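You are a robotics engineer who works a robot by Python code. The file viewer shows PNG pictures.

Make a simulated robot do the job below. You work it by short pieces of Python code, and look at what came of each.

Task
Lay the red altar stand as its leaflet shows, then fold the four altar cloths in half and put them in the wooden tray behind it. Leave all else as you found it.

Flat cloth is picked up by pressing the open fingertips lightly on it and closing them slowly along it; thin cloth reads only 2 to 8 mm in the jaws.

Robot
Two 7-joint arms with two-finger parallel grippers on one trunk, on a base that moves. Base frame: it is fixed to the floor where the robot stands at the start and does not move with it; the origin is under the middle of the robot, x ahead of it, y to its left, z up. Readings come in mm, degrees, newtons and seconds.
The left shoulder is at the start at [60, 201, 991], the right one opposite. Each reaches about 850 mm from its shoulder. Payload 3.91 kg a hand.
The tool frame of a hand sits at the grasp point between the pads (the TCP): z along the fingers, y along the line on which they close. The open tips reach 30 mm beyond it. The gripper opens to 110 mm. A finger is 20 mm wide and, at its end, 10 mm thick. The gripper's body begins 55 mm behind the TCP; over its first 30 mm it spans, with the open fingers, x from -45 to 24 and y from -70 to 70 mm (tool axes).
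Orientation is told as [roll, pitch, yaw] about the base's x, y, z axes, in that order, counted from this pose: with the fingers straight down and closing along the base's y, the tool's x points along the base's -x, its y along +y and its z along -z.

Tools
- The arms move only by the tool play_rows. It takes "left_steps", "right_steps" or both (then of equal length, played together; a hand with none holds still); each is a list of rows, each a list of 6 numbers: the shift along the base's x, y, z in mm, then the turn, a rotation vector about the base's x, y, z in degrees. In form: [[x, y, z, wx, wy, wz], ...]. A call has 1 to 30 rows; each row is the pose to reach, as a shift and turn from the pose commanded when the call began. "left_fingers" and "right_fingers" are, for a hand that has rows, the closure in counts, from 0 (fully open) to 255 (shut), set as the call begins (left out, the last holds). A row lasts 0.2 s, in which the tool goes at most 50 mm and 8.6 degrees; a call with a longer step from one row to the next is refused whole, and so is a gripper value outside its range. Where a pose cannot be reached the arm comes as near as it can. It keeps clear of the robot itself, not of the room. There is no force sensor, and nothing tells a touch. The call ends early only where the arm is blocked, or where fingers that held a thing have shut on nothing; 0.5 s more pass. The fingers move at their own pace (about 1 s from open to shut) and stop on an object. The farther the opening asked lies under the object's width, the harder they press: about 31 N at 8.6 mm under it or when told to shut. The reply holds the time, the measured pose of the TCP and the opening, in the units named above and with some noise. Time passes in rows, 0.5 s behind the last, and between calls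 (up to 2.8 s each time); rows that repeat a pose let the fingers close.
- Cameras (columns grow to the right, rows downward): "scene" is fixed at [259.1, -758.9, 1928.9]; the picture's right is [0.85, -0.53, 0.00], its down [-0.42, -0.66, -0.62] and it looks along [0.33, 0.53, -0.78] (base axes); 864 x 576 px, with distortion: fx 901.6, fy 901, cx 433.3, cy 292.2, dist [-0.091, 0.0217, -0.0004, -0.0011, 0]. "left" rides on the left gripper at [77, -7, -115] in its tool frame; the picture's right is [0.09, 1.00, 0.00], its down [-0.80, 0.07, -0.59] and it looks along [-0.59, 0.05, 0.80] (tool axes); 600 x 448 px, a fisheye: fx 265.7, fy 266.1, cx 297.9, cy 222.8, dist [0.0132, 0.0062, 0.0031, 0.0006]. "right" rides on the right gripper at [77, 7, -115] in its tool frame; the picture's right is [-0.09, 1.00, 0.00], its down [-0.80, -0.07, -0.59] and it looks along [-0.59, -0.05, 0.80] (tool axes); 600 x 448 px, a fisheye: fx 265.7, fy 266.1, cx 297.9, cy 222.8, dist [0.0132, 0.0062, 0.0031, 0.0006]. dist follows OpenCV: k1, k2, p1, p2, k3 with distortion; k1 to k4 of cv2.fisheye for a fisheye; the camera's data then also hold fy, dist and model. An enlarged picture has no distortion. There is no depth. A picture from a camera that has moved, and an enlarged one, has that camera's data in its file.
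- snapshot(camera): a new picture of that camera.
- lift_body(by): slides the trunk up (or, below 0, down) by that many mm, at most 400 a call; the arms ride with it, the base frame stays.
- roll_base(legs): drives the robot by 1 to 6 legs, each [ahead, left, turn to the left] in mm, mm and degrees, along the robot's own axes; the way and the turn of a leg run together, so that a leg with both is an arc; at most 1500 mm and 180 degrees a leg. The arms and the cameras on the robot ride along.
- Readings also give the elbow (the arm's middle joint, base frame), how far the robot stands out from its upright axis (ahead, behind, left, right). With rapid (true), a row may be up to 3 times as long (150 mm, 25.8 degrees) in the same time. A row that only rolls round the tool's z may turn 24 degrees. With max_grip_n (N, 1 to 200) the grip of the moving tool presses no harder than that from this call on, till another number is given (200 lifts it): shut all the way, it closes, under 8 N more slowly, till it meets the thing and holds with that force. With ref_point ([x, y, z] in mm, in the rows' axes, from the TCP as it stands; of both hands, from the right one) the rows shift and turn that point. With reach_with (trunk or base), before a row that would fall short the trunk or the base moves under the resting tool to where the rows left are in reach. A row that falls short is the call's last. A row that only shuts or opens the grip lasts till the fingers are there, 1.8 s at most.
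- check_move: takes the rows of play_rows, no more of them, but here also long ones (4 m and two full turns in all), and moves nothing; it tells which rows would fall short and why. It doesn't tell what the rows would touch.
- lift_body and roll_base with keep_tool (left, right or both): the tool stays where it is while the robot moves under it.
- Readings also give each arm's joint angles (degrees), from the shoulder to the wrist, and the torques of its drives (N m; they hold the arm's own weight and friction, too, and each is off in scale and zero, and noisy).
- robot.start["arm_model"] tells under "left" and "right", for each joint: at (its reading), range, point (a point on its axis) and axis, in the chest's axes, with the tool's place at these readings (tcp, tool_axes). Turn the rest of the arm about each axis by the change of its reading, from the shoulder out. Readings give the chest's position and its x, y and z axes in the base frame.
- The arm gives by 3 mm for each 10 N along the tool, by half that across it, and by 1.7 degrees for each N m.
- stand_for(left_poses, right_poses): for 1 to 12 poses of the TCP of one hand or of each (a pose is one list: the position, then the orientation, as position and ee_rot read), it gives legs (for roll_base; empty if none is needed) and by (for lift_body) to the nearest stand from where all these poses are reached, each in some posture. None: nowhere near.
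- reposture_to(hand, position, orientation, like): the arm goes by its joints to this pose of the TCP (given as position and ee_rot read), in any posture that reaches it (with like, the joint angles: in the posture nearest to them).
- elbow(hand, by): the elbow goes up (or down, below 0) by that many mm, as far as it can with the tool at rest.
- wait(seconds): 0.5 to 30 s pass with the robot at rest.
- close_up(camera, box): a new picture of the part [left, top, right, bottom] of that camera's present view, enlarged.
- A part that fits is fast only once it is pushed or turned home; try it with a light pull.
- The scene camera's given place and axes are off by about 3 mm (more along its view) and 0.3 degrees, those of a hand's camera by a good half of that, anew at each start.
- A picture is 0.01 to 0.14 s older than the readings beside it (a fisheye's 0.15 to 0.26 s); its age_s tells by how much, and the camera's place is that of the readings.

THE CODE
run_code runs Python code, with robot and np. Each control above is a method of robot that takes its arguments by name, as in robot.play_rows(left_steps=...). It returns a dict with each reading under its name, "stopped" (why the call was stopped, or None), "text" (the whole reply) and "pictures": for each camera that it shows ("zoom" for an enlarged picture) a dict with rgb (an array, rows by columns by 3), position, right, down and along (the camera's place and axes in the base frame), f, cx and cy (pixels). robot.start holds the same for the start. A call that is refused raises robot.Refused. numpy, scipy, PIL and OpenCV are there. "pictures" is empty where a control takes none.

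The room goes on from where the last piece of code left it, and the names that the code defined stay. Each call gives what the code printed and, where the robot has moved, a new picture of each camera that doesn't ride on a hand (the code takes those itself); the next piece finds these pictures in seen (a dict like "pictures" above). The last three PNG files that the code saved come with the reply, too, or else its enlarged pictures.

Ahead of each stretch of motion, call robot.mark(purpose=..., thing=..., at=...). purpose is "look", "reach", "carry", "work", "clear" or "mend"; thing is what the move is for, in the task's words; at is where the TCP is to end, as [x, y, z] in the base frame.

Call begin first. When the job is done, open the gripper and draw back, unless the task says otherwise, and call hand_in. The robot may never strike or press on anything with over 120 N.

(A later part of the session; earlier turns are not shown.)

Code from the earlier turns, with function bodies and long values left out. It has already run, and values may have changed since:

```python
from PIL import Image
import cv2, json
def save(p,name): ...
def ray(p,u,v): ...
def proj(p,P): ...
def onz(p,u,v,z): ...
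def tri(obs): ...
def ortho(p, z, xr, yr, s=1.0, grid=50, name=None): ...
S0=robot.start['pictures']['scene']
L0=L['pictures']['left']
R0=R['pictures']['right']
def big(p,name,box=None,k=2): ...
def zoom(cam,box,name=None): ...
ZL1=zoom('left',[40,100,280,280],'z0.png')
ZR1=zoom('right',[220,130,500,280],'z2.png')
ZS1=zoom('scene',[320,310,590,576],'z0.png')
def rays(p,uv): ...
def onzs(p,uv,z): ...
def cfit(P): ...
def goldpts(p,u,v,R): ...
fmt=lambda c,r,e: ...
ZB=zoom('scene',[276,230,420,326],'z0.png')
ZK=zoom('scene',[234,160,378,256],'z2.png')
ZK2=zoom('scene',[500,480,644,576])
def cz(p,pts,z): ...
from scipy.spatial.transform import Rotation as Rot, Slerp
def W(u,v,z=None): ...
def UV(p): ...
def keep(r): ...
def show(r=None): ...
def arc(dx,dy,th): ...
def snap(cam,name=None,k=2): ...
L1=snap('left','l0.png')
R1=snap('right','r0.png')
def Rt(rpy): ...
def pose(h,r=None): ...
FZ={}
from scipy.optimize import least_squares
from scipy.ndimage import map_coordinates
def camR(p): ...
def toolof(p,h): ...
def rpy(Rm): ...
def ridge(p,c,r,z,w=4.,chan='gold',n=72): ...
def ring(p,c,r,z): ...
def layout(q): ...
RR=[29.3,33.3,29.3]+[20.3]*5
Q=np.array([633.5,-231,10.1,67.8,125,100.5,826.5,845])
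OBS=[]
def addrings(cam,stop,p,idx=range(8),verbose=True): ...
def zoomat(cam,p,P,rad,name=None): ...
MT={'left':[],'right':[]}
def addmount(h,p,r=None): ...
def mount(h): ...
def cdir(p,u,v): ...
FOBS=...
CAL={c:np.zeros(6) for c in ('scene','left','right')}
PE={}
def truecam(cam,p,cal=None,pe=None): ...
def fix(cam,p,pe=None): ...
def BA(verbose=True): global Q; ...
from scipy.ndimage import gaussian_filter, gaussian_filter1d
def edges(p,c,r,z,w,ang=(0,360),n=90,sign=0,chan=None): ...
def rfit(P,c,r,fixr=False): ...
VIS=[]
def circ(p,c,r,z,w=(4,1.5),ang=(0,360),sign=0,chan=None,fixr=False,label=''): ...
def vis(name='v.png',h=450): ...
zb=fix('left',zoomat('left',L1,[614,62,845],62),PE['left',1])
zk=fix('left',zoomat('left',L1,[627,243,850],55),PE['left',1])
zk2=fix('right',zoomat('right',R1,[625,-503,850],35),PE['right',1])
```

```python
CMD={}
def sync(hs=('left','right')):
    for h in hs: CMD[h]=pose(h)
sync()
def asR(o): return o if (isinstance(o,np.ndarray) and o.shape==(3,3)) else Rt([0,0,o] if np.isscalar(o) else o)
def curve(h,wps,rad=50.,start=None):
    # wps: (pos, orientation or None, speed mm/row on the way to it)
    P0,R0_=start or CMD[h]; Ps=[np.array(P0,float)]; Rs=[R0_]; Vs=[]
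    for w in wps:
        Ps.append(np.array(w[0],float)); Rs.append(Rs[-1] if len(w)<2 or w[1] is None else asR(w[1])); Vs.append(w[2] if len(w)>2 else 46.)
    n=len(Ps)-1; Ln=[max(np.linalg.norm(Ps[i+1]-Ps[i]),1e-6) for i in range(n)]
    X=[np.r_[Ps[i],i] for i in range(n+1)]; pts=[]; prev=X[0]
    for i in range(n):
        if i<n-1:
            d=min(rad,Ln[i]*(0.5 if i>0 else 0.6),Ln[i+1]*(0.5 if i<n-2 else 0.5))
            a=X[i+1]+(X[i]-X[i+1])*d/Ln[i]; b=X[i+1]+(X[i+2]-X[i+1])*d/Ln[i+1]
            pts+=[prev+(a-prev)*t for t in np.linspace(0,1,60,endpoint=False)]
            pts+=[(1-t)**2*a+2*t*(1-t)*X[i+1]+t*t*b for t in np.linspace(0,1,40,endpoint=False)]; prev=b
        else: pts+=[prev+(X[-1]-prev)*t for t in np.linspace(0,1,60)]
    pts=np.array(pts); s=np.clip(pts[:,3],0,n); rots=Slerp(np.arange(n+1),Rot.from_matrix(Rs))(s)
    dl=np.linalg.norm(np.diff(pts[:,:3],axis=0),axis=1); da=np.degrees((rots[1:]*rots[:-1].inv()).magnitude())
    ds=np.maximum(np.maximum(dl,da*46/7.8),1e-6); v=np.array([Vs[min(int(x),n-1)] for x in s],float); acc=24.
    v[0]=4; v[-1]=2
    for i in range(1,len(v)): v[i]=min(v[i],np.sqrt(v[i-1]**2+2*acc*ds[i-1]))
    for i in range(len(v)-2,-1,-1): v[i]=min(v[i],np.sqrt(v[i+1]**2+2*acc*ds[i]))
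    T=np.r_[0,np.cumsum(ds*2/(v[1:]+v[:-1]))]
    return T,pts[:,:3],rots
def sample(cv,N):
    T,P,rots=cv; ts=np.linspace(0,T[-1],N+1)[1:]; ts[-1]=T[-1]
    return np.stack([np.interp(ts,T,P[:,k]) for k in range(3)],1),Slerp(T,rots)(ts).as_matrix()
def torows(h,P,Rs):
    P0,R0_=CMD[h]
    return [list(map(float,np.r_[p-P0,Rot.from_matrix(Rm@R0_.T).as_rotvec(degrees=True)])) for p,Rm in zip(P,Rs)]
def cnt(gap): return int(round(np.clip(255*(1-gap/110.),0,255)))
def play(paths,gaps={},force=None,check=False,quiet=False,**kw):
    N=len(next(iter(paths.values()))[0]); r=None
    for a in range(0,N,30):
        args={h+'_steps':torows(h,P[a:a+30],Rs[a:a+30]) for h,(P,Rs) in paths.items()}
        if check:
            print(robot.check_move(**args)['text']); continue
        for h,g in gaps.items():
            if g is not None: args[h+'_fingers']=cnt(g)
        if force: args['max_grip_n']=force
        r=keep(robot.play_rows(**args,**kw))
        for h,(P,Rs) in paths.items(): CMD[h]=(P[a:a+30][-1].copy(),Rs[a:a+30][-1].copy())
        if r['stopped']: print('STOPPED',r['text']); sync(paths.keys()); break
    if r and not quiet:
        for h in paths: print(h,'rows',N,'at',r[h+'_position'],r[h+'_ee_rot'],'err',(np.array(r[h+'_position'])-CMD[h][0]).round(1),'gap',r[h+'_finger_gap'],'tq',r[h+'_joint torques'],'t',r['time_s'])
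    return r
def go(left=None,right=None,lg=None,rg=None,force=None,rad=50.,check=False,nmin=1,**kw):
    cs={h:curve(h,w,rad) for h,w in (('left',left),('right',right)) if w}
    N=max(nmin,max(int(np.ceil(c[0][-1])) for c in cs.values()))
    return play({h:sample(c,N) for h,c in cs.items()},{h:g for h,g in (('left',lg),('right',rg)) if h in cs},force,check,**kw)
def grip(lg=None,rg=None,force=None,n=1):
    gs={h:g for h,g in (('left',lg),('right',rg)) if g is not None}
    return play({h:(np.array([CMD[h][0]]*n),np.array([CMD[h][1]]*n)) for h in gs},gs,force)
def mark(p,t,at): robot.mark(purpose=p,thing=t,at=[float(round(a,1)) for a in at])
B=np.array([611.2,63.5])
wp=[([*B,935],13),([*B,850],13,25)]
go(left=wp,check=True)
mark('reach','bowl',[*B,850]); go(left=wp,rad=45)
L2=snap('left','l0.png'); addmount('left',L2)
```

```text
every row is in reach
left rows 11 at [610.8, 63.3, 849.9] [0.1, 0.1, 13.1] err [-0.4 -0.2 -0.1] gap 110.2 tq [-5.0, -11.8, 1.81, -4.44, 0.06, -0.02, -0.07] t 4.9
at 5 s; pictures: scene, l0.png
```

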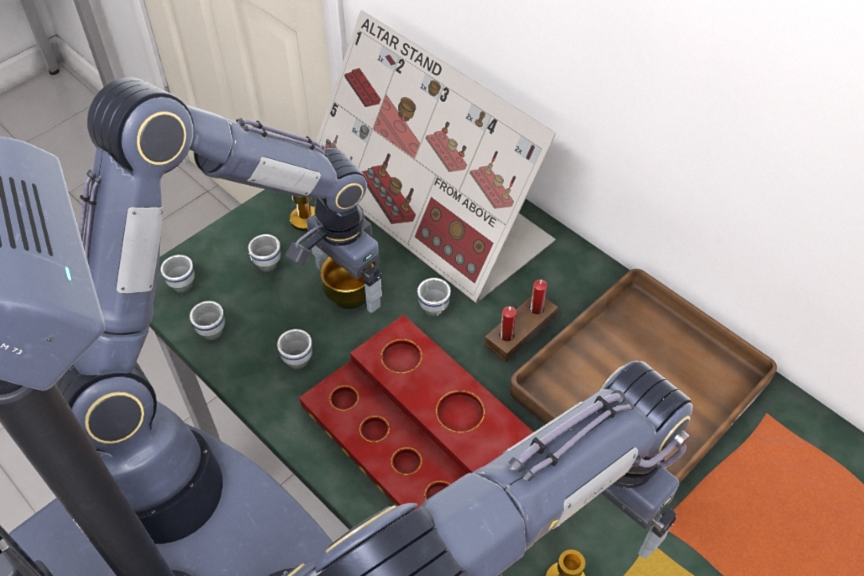

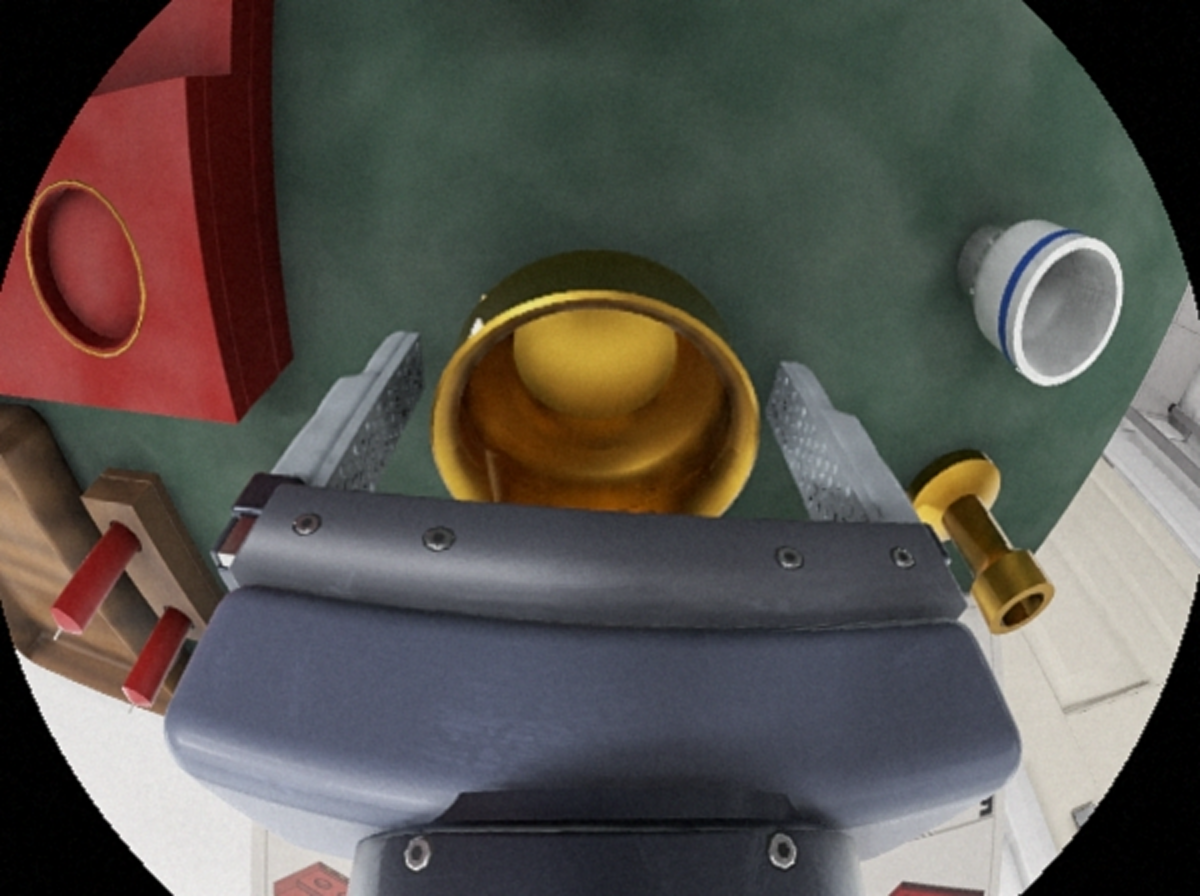

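```python
def tool(h,p):
    t,M=mount(h); Rm=camR(p)@M.T; return np.array(p['position'])-Rm@t,Rm
addrings('left',2,zoomat('left',L2,layout(Q)[0],40),[0])
zb=fix('left',zoomat('left',L2,[*B,858],50)); circ(zb,B,41,858,ang=(85,300),sign=-1,chan=[1,1,0],label='bowl')
zk=fix('left',zoomat('left',L2,[623.7,243.8,873],24)); circ(zk,[623.7,243.8],10.5,873,sign=1,chan=[1,1,0],label='stick')
ZC2=fix('left',zoom('left',[10,230,130,360]))
r=grip(lg=0,force=28)
H=layout(Q)[1]
mark('carry','bowl',[H[0],H[1],882])
go(left=[([*B,925],13),([H[0],H[1],925],13),([H[0],H[1],902],13,20)],rad=45)
L3=snap('left','l0.png'); addmount('left',L3); vis()
```

```text
left 2 0 [ 2.8 -2.9] 29.73 0.18 72
bowl z 858 c [612.3  61.9] r 41.09 n 71
stick z 873 c [624.16 242.13] r 10.64 n 90
left rows 1 at [611.6, 62.5, 850.0] [0.1, 0.2, 13.0] err [ 0.4 -1.   0. ] gap 82.6 tq [-3.96, -12.02, 1.02, -4.04, -0.25, -0.16, -0.07] t 6.6
left rows 11 at [630.4, -231.4, 902.2] [0.1, 0.0, 13.1] err [ 0.9 -1.1  0.2] gap 82.6 tq [-4.91, -15.64, 1.67, -5.08, 0.01, -0.17, -0.08] t 9.3
at 9 s; pictures: scene, l0.png, v.png
```

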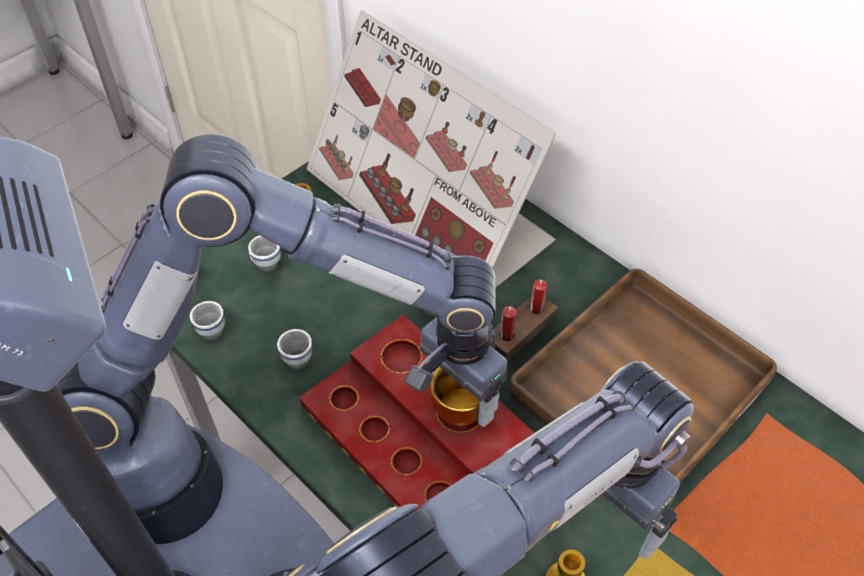

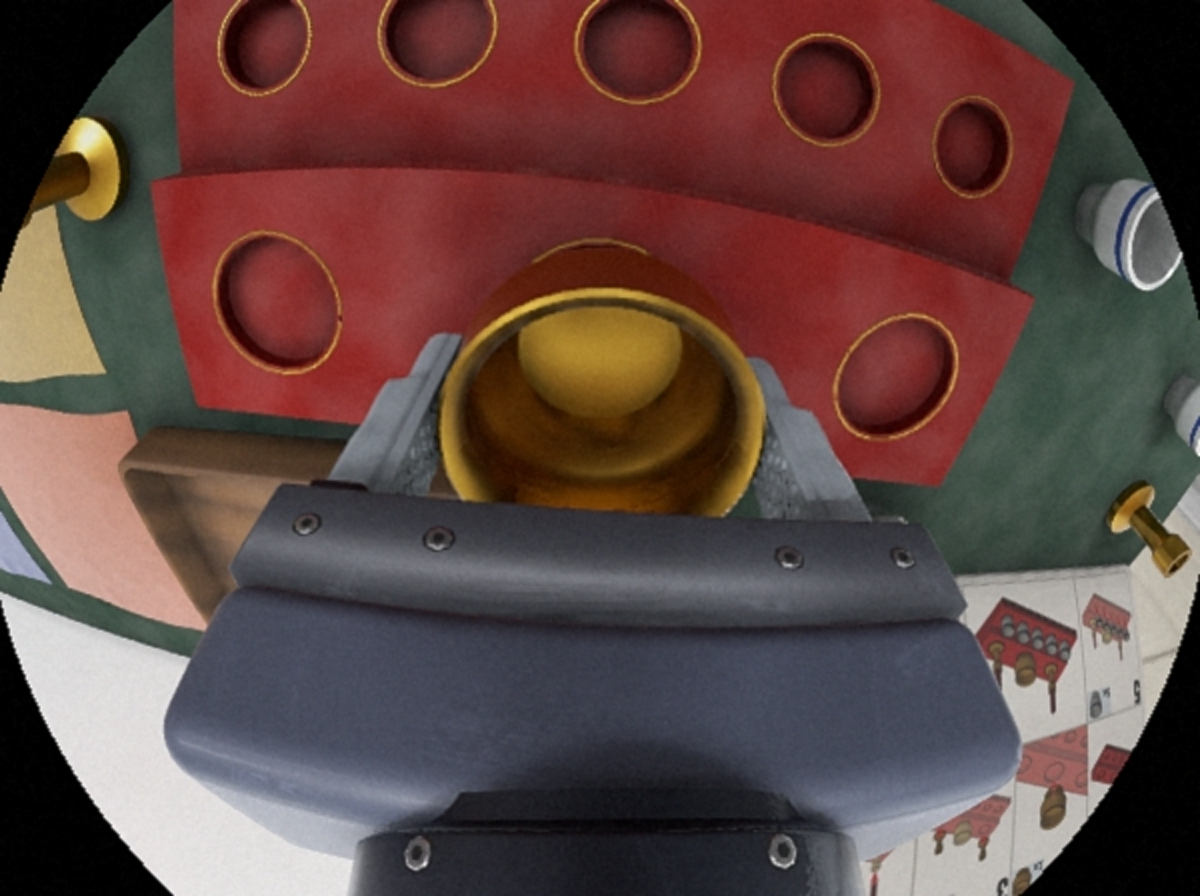

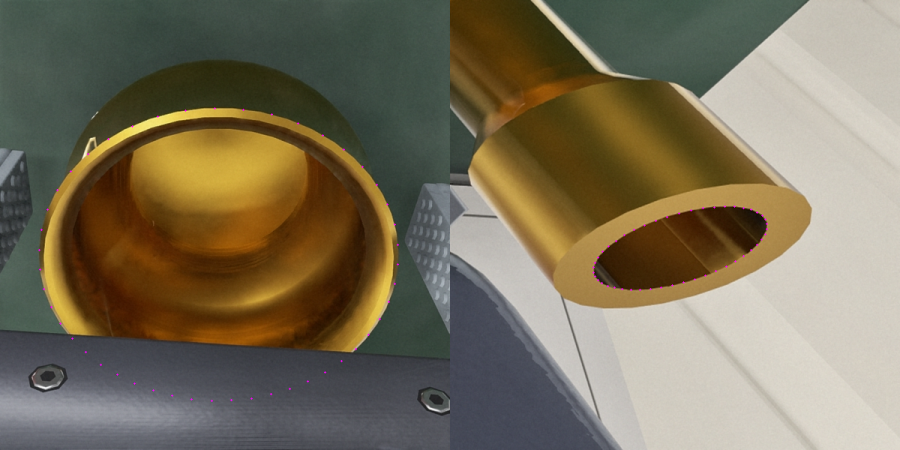

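```python
def survey(h,p,stop,idx=range(8),verbose=False):
    for i in idx:
        try: addrings(h,stop,zoomat(h,p,layout(Q)[i],RR[i]+10),[i],verbose)
        except Exception as e: pass
    print('rings',[o[3] for o in OBS if o[0]==h and o[1]==stop])
survey('left',L3,3,[0,2,3,4,5,6,7]); BA()
pe=PE['left',3]; P,Rm=tool('left',L3); print('tool',P.round(2),(P+pe[:3]).round(2),rpy(Rm).round(2))
zb=fix('left',zoomat('left',L3,[630,-231,910],50),pe)
for z in (909,910,911): c,r_=circ(zb,[630,-231],41,z,ang=(100,285),sign=-1,chan=[1,1,0],label='bowl')
print(layout(Q)[1]); VIS[:]=VIS[:1]; vis()
```

```text
rings [0, 2, 3, 4, 5, 6, 7]
cost 28.0 Q [ 629.96 -230.92   10.43   67.88  124.78   99.87  823.14  843.21] sd [0.39 0.32 0.06 0.09 0.16 0.13 0.65 0.63]
b0 [ 0.22 -0.51 -0.07] fg [-0.43  0.08 -0.13]
scene [-0.62  0.85  0.79 -0.09 -0.16 -0.28]
left [-0.49 -2.11  2.47  0.14 -0.11 -0.03]
right [-2.09 -0.2   5.17 -0.01 -0.01  0.09]
('left', 0) [-0.52 -0.12  0.25 -0.01 -0.02 -0.05]
('left', 1) [-0.11 -0.41  0.08  0.03  0.03 -0.01]
('left', 2) [-0.23 -0.11  0.   -0.    0.01 -0.01]
('left', 3) [-0.31  1.15  0.52  0.06  0.02 -0.  ]
('right', 0) [ 0.51  0.15 -0.31 -0.02 -0.03  0.01]
('right', 1) [ 0.68 -0.66 -0.52  0.02  0.01 -0.07]
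tool [ 630.24 -231.44  902.25] [ 629.94 -230.29  902.77] [ 9.000e-02 -1.000e-02  1.309e+01]
bowl z 909 c [ 630.99 -229.9 ] r 41.05 n 58
bowl z 910 c [ 630.32 -230.14] r 40.69 n 61
bowl z 911 c [ 629.22 -230.33] r 39.96 n 61
[ 629.95534474 -230.92049804  843.20740304]
at 9 s; pictures: v.png
```

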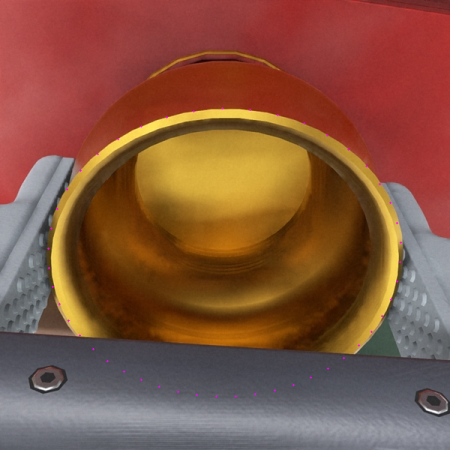

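```python
Lw=layout(Q)
for i in (0,3):
    zp=fix('left',zoomat('left',L3,Lw[i],RR[i]+6),pe); im=zp['rgb'].astype(np.uint8).copy()
    rr_=RR[i]-2.3
    for dz,col in ((0.3,(0,255,0)),(6,(0,255,255)),(8,(255,255,255)),(10,(0,0,255))):
        for a in np.linspace(0,6.283,60):
            uv=proj(zp,[Lw[i,0]+rr_*np.cos(a),Lw[i,1]+rr_*np.sin(a),Lw[i,2]-dz]); cv2.circle(im,(int(round(uv[0])),int(round(uv[1]))),1,col,-1)
    VIS.append(im)
vis(h=600)
```

```text
at 9 s; pictures: v.png
```

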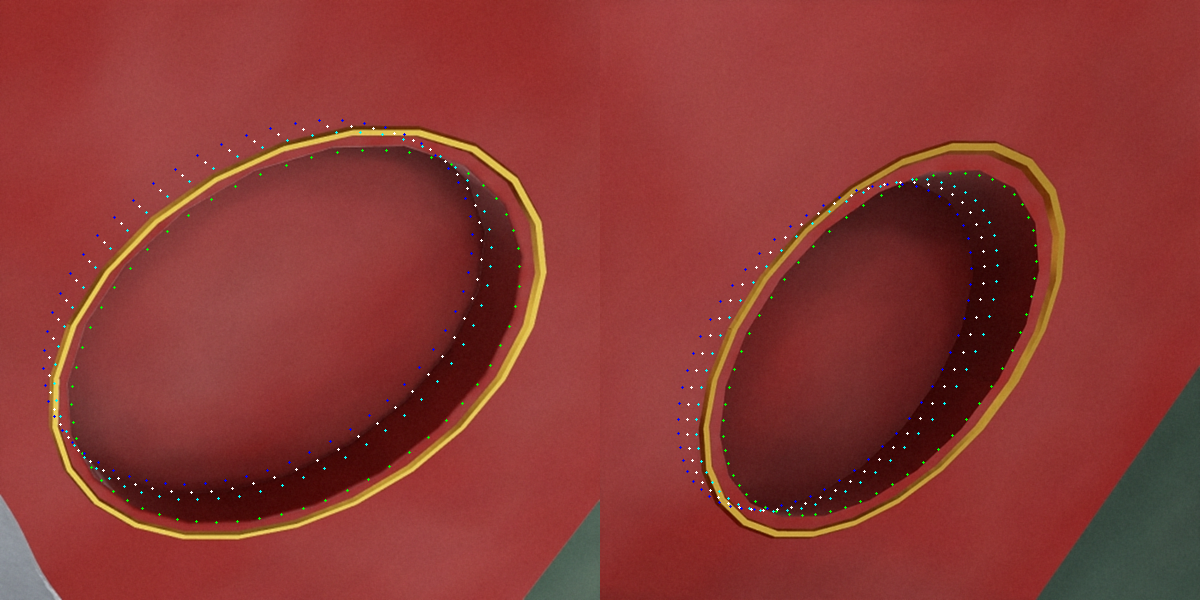

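```python
c0=CMD['left'][0]; t=c0+[-0.45,-0.7,0]
mark('carry','bowl',[t[0],t[1],883]); go(left=[([t[0],t[1],897],None,8),([t[0],t[1],883],None,7)],rad=2)
L4=snap('left'); P,Rm=tool('left',L4); print(P.round(2),rpy(Rm).round(2))
zb=fix('left',zoomat('left',L4,[630,-231,892],50,'z0.png'),pe); circ(zb,[630,-231],41,892,ang=(140,250),sign=-1,chan=[1,1,0],label='bowl',fixr=True); VIS.clear()
zoomat('scene',S0,[630,-231,860],70,'z1.png');
```

```text
left rows 3 at [629.0, -232.0, 886.0] [0.2, 0.0, 13.0] err [-0.1 -1.   3. ] gap 82.6 tq [-3.52, -11.43, 1.64, -4.09, 0.15, -0.38, -0.13] t 10.2
[ 628.95 -232.2   886.06] [ 1.500e-01 -1.000e-02  1.304e+01]
bowl z 892 c [ 629.97 -230.53] r 41 n 80
at 10 s; pictures: scene, z0.png, z1.png
```

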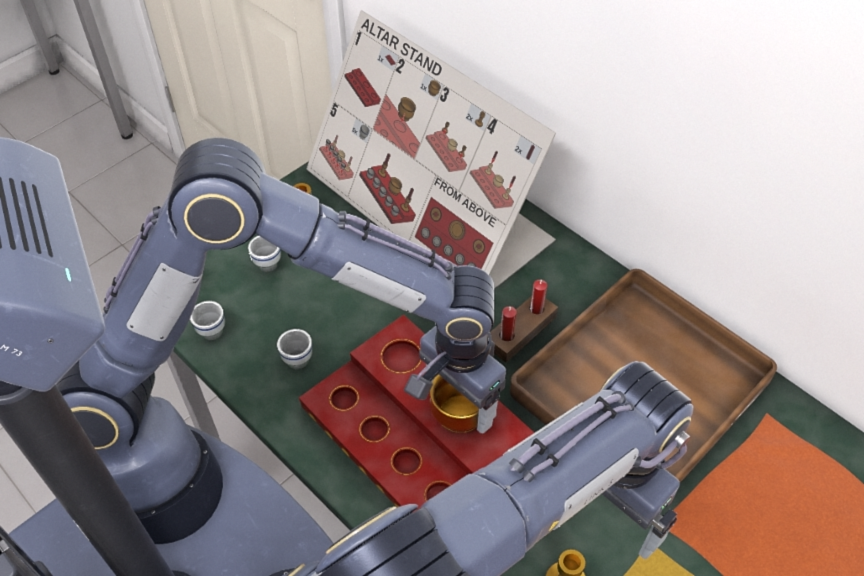

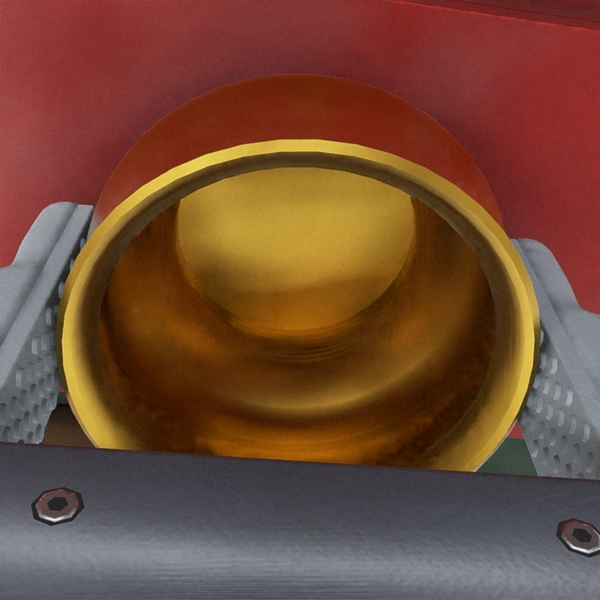

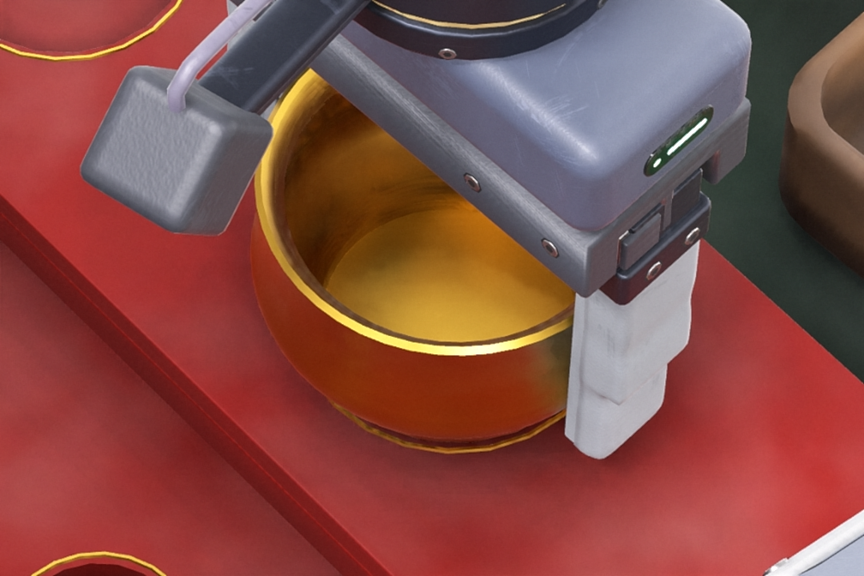

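```python
circ(fix('scene',zoomat('scene',S0,[630,-231,880],60)),[630,-231],41,892,ang=(120,290),sign=-1,chan=[1,1,0],label='bowl S',fixr=True); VIS.clear()
c0=CMD['left'][0]
mark('clear','bowl',[c0[0],c0[1],886]); go(left=[([c0[0],c0[1],886],None,3)],lg=102,nmin=2)
K1=np.array([624.0,242.5])
mark('reach','left candlestick',[*K1,864])
go(left=[([c0[0],c0[1],965],13),([612,20,955],13)],rad=45) if False else None
go(left=[([c0[0],c0[1],965],13),([*K1,950],13),([*K1,864],13,25)],rad=45)
L5=snap('left','l0.png'); addmount('left',L5)
zk=fix('left',zoomat('left',L5,[*K1,873],28)); circ(zk,K1,10.6,873,sign=1,chan=[1,1,0],label='stick'); circ(zk,K1,16,873,sign=0,label='stick'); vis()
```

```text
bowl S z 892 c [ 630.33 -229.5 ] r 41 n 69
left rows 2 at [628.7, -231.1, 886.3] [0.2, 0.1, 13.0] err [-0.4 -0.1  0.3] gap 101.7 tq [-5.02, -14.39, 1.66, -4.48, -0.01, -0.19, -0.04] t 11.9
left rows 17 at [623.9, 242.4, 864.3] [0.2, 0.1, 13.0] err [-0.1 -0.1  0.3] gap 101.7 tq [-5.71, -15.67, 1.39, -4.74, -0.02, -0.09, -0.06] t 16.4
stick z 873 c [624.77 242.44] r 10.6 n 90
stick z 873 c [624.79 242.44] r 15.83 n 85
at 16 s; pictures: scene, l0.png, v.png
```

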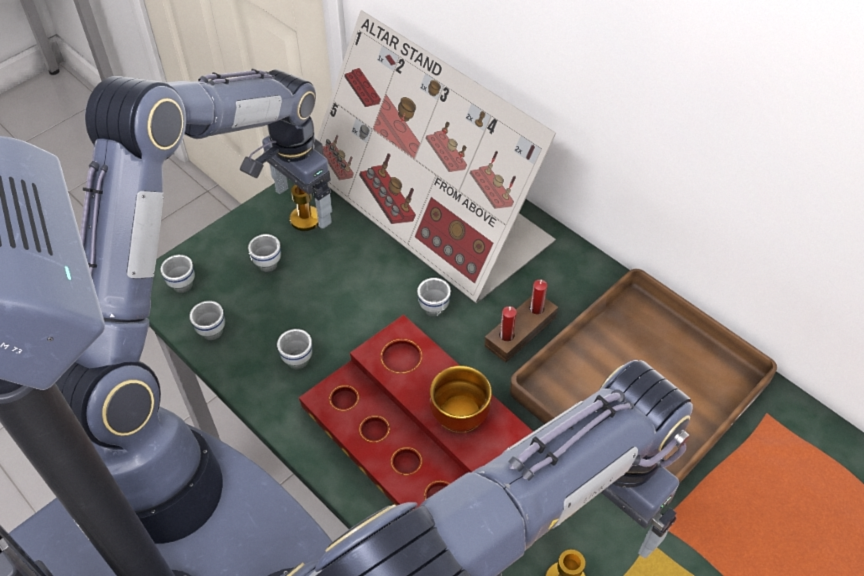

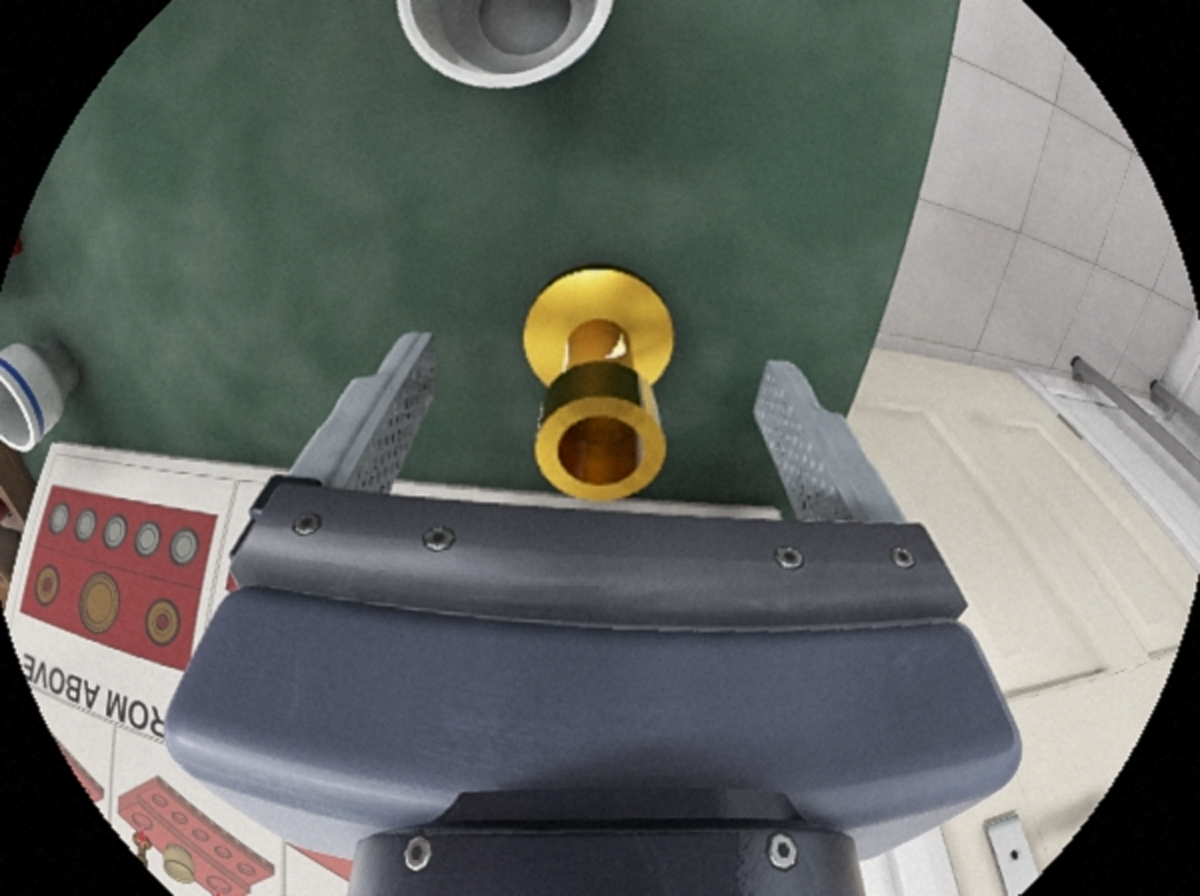

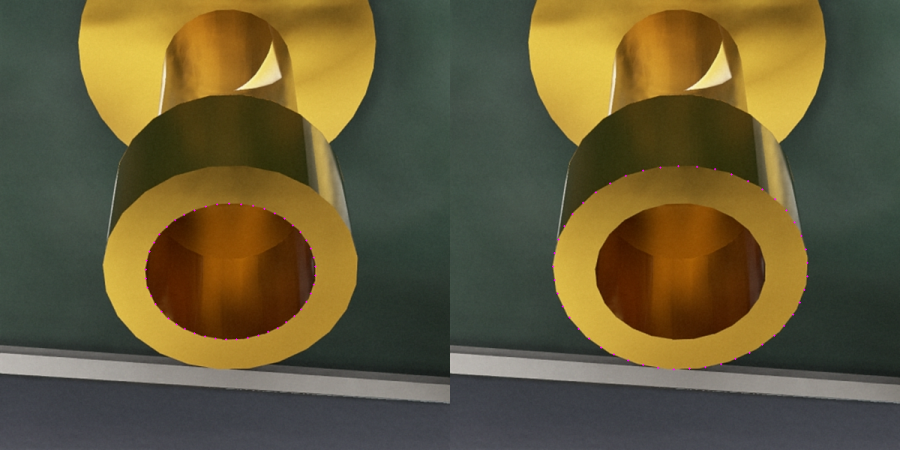

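```python
zf=fix('left',zoomat('left',L5,[*K1,809],34)); circ(zf,K1,26,809,ang=(70,320),sign=-1,chan=[1,1,0],label='foot')
for d in (16,18,20,22): circ(zk,[624.8,242.4],10.6,873-d,w=(2,1),ang=(-25,50),sign=0,fixr=True,label='floor')
VIS.clear()
grip(lg=0,force=28)
H=layout(Q)[0]; t=H[:2]+[0.1,-0.8]
mark('carry','left candlestick',[*t,898])
go(left=[([*K1,935],13),([*t,935],13),([*t,914],13,15)],rad=40)
L6=snap('left','l0.png'); addmount('left',L6)
survey('left',L6,6,[3,4,5,6]); BA(False); pe=PE['left',6]; P,Rm=tool('left',L6); print('tool',P.round(2),(P+pe[:3]).round(2),pe.round(2)); print(layout(Q)[0])
dz=P[2]+pe[2]-864.3
zk=fix('left',zoomat('left',L6,[*H[:2],873+dz],24),pe); zf=fix('left',zoomat('left',L6,[*H[:2],809+dz],36),pe)
circ(zk,H[:2],10.6,873+dz,sign=1,chan=[1,1,0],label='socket');circ(zk,H[:2],15.8,873+dz,label='top'); circ(zf,H[:2],26,809+dz,w=(2.5,1),ang=(110,280),sign=-1,chan=[1,1,0],label='foot',fixr=True); vis()
```

```text
foot z 809 c [625.04 242.52] r 25.82 n 90
floor z 857 c [623.49 242.01] r 10.6 n 69
floor z 855 c [624.9  242.48] r 10.6 n 66
floor z 853 c [626.3  242.93] r 10.6 n 67
floor z 851 c [622.98 242.25] r 10.6 n 10
left rows 1 at [623.6, 242.5, 864.4] [-0.1, 0.3, 13.0] err [-0.4  0.   0.4] gap 31.6 tq [-4.93, -16.69, 1.33, -5.03, -0.12, -0.33, -0.1] t 17.9
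left rows 12 at [606.8, -110.3, 914.8] [0.0, 0.2, 13.0] err [-0.7 -1.3  0.8] gap 31.6 tq [-4.55, -12.52, 1.9, -4.89, -0.03, -0.13, -0.06] t 20.7
rings [3, 4, 5, 6]
tool [ 606.86 -110.34  914.75] [ 606.74 -109.75  915.81] [-0.12  0.59  1.06 -0.    0.01  0.01]
[ 607.40515692 -108.50655425  843.03756706]
socket z 924.5 c [ 608.09 -109.54] r 10.59 n 90
top z 924.5 c [ 608.09 -109.53] r 15.81 n 83
foot z 860.5 c [ 608.48 -109.35] r 26 n 86
at 21 s; pictures: scene, l0.png, v.png
```

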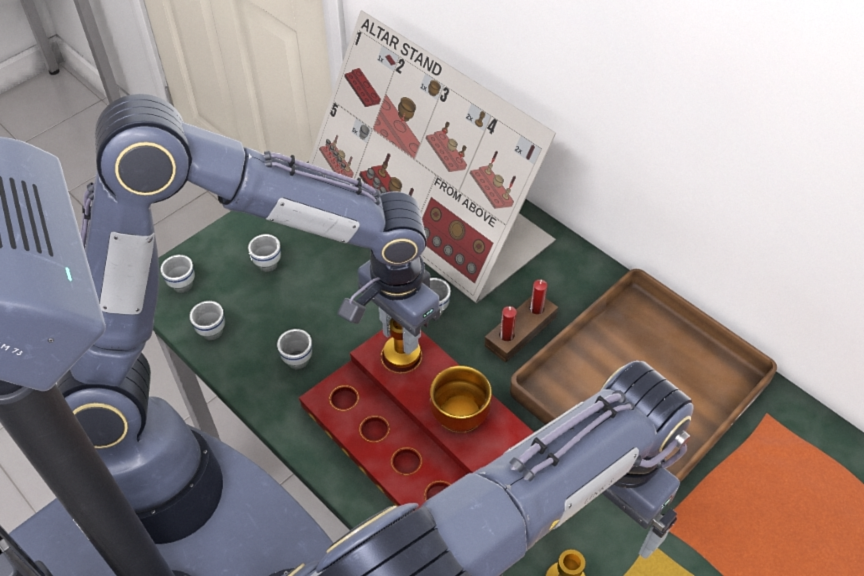

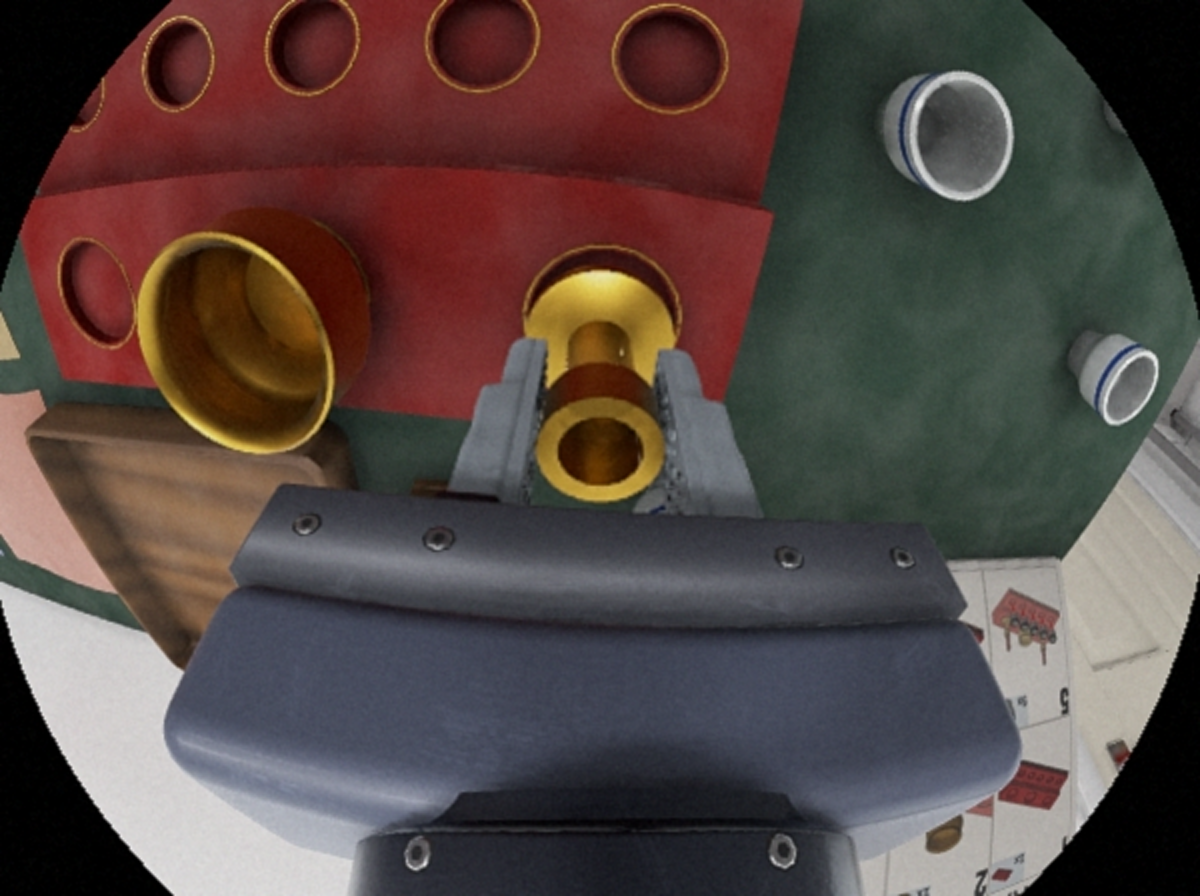

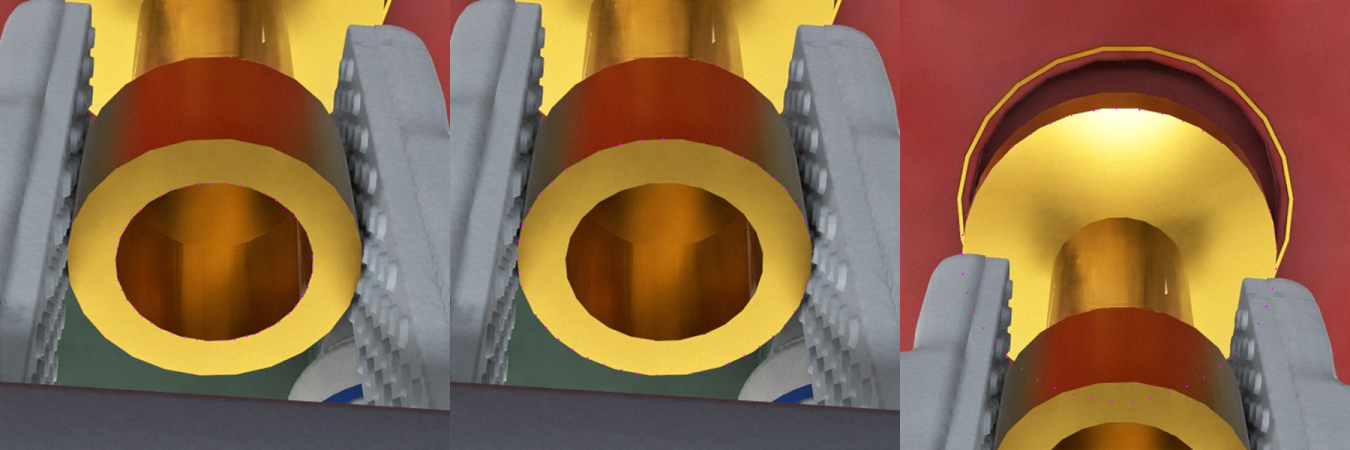

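```python
p=snap('left'); P,Rm=tool('left',p); print(P.round(2),rpy(Rm).round(2),CMD['left'][0].round(2))
```

```text
[ 606.86 -110.34  914.75] [-1.000e-02  2.300e-01  1.302e+01] [ 607.46 -109.    914.  ]
at 21 s; pictures: none, as the robot has not moved
```

```python
des=P+[-0.9,0.9,0]; e=P-CMD['left'][0]; t=des[:2]-0.5*e[:2]
mark('carry','left candlestick',[*t,897]); go(left=[([*t,910],None,6),([*t,897],None,6)],rad=2)
L7=snap('left'); P7,Rm=tool('left',L7); print(P7.round(2),'wanted',des.round(2))
zk=fix('left',zoomat('left',L7,[*H[:2],907],24),pe); zf=fix('left',zoomat('left',L7,[*H[:2],843],38),pe)
circ(zk,H[:2],10.6,907,sign=1,chan=[1,1,0],label='socket'); circ(zf,H[:2],25.8,843,w=(1.5,1),ang=(110,280),sign=-1,chan=[1,1,0],label='foot',fixr=True); vis()
```

```text
left rows 3 at [606.2, -109.3, 900.3] [-0.1, 0.2, 13.0] err [-0.1 -0.5  3.3] gap 31.6 tq [-4.1, -9.52, 1.76, -3.93, -0.06, -0.02, -0.03] t 21.6
[ 606.2  -109.48  900.28] wanted [ 605.96 -109.44  914.75]
socket z 907 c [ 609.61 -107.91] r 10.92 n 90
foot z 843 c [ 608.52 -108.28] r 25.8 n 72
at 22 s; pictures: scene, v.png
```

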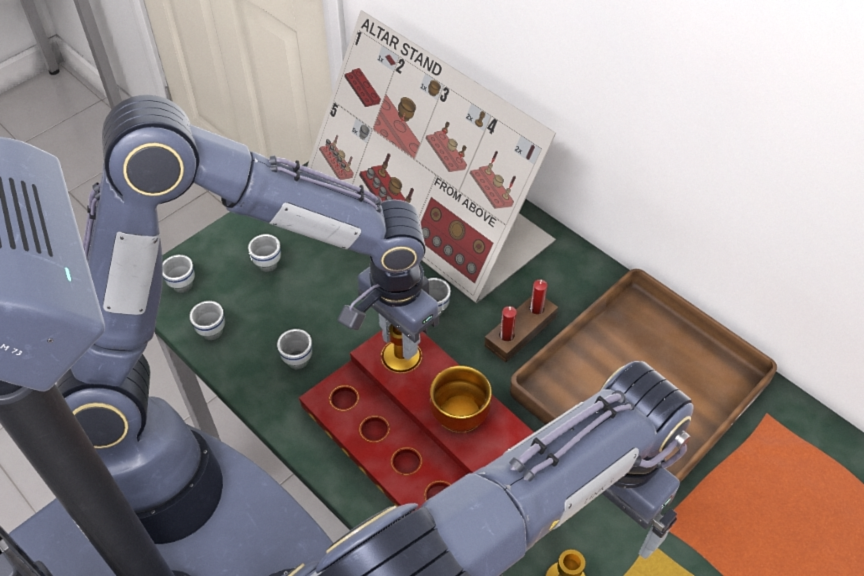

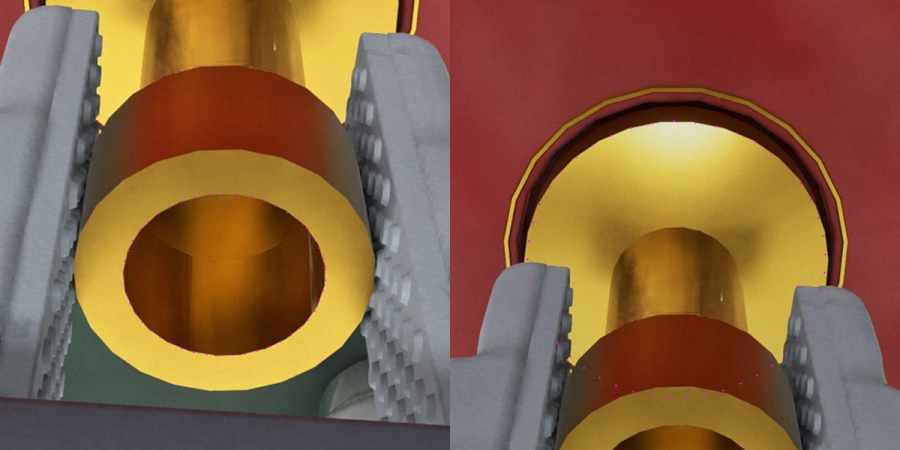

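```python
survey('left',L7,7,[3,4,5,6]); BA(False); pe=PE['left',7]; print(pe.round(2),Q.round(2))
zk=fix('left',zoomat('left',L7,[*H[:2],909],24),pe)
for z in (908,909,910): circ(zk,H[:2],10.6,z,sign=1,chan=[1,1,0],label='socket')
VIS.clear()
# cloth corners seen by the right hand and the scene camera
a=fix('right',zoom('right',[255,165,315,225]),PE['right',1]); b=fix('scene',zoom('scene',[620,490,710,560])); c=fix('scene',zoomat('scene',S0,[*H[:2],850],45))
VIS+= [a['rgb'].astype(np.uint8),b['rgb'].astype(np.uint8)]; Image.fromarray(a['rgb']).save('a.png'); Image.fromarray(b['rgb']).save('b.png'); Image.fromarray(c['rgb']).save('c.png'); VIS.clear()
```

```text
rings [3, 4, 5, 6]
[-0.21  0.58  1.43 -0.01  0.02  0.01] [ 629.99 -231.38   10.41   67.84  124.71   99.86  822.83  842.78]
socket z 908 c [ 609.08 -108.06] r 10.85 n 90
socket z 909 c [ 608.37 -108.3 ] r 10.75 n 90
socket z 910 c [ 607.66 -108.54] r 10.65 n 90
at 22 s; pictures: a.png, b.png, c.png
```

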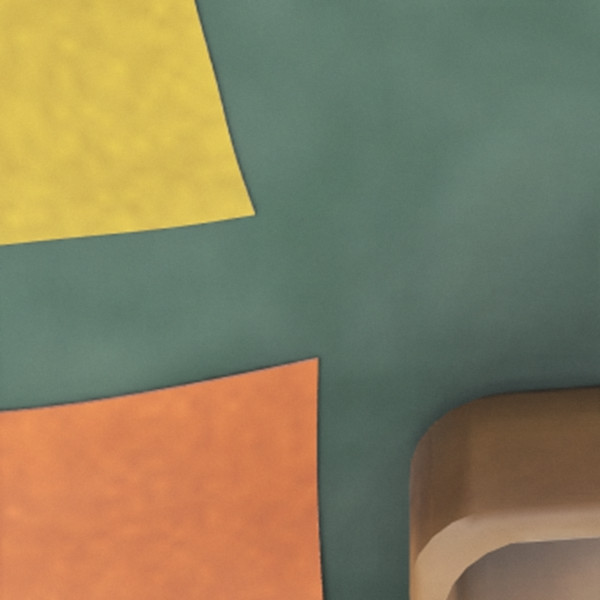

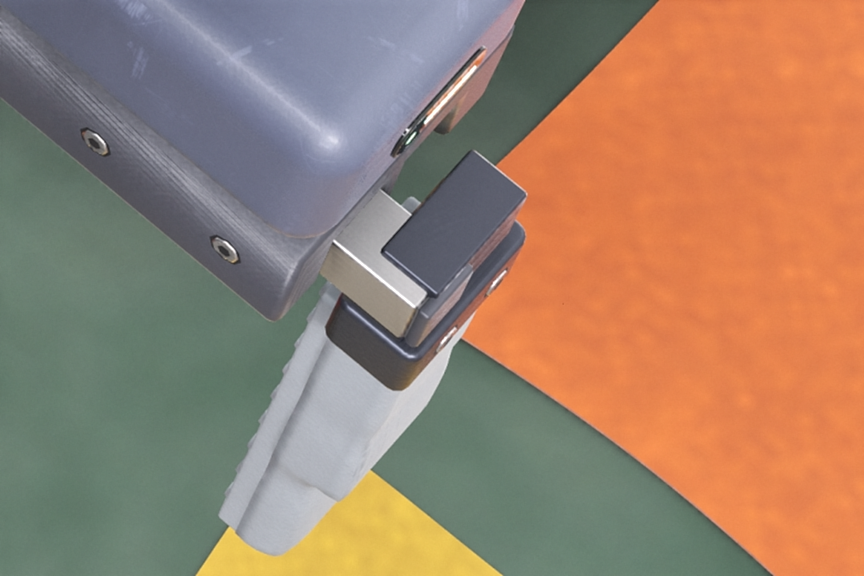

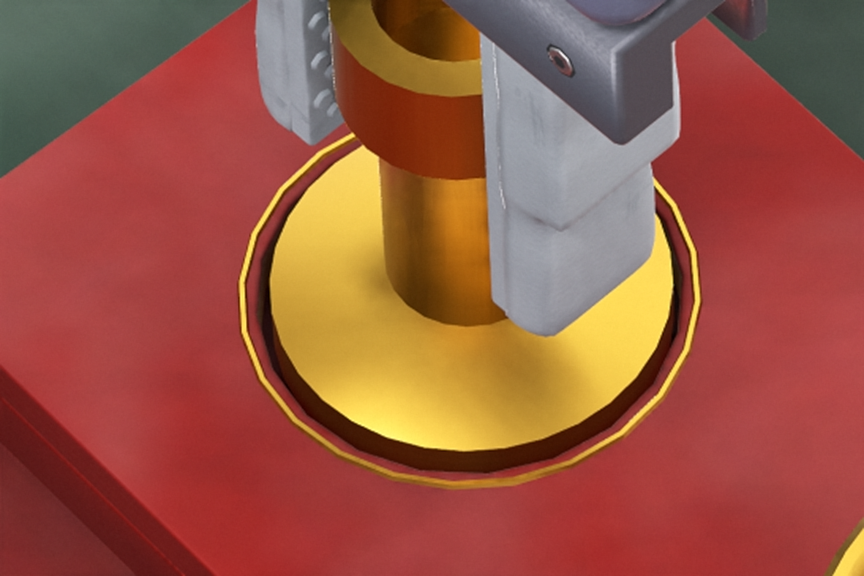

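```python
print(tri([(fix('scene',ZS1),852.5,502.5),(a,255.5,214)]))
cl=fix('left',zoom('left',[20,165,90,235]),PE['left',7]); Image.fromarray(cl['rgb']).save('a.png')
print(tri([(fix('scene',S0),658.5,524),(a,318,357.5)]))
l1=fix('left',L1,PE['left',1]); print(tri([(l1,72,141.5),(a,255.5,214)]), tri([(l1,79.5,156),(a,318,357.5)]))
st=fix('left',zoom('left',[20,130,120,230]),PE['left',7])
Lw=layout(Q); zp=fix('left',zoomat('left',L7,Lw[2],RR[2]+8),pe); Image.fromarray(zp['rgb']).save('b.png')
sb=fix('scene',zoom('scene',[285,380,345,440])); Image.fromarray(sb['rgb']).save('c.png')
```

```text
(array([ 747.1, -512.8,  801.5]), [0.5, 0.5])
(array([ 774.8, -499.3,  798.3]), [1.0, 1.0])
(array([ 750.7, -513. ,  795.8]), [1.0, 1.0]) (array([ 775.7, -499.8,  794.9]), [0.2, 0.2])
at 22 s; pictures: a.png, b.png, c.png
```

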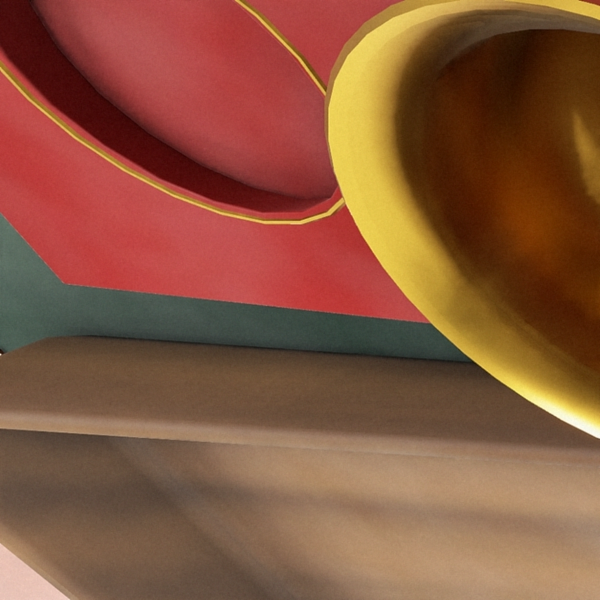

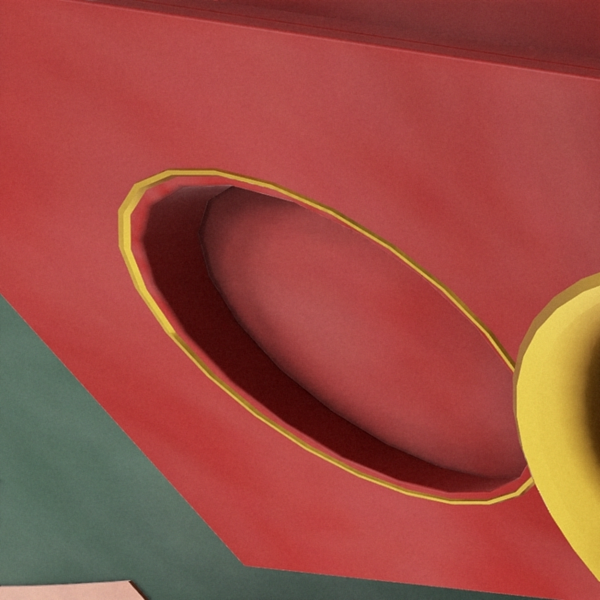

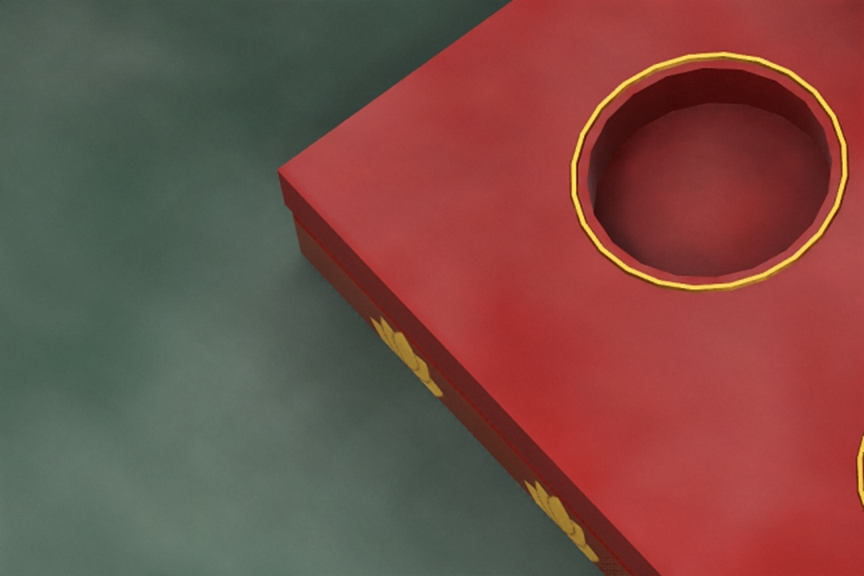

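```python
TZ=798.5
pr=PE['right',1]
zk2=fix('right',zoomat('right',snap('right'),[621,-495,873],25),pr)
for z in (872,874):
    circ(fix('scene',ZK2),[621.5,-495.5],10.6,z,w=(3,1),sign=1,chan=[1,1,0],label='stick2 S'); circ(zk2,[621.5,-495.5],10.6,z,w=(3,1),sign=1,chan=[1,1,0],label='stick2 R')
VIS[:]=VIS[:2]
zc=fix('scene',zoom('scene',[490,272,560,342])); lc=fix('left',zoom('left',[200,170,330,270]),pe)
for z in (882,884):
    circ(zc,[766,-149],10.1,z,w=(3,1),label='candle1 S'); circ(zc,[834,-133],10.1,z,w=(3,1),label='candle2 S')
VIS[:]=VIS[:3]
Image.fromarray(ZC2['rgb']).save('a.png'); vis()
```

```text
stick2 S z 872 c [ 620.33 -496.71] r 10.68 n 88
stick2 R z 872 c [ 620.4  -499.07] r 10.69 n 90
stick2 S z 874 c [ 619.64 -497.21] r 10.66 n 88
stick2 R z 874 c [ 620.03 -499.18] r 10.6 n 90
candle1 S z 882 c [ 767.52 -148.7 ] r 9.96 n 83
candle2 S z 882 c [ 835.35 -131.72] r 9.97 n 84
candle1 S z 884 c [ 766.54 -149.87] r 9.95 n 84
candle2 S z 884 c [ 834.25 -132.92] r 9.94 n 83
at 22 s; pictures: a.png, v.png
```

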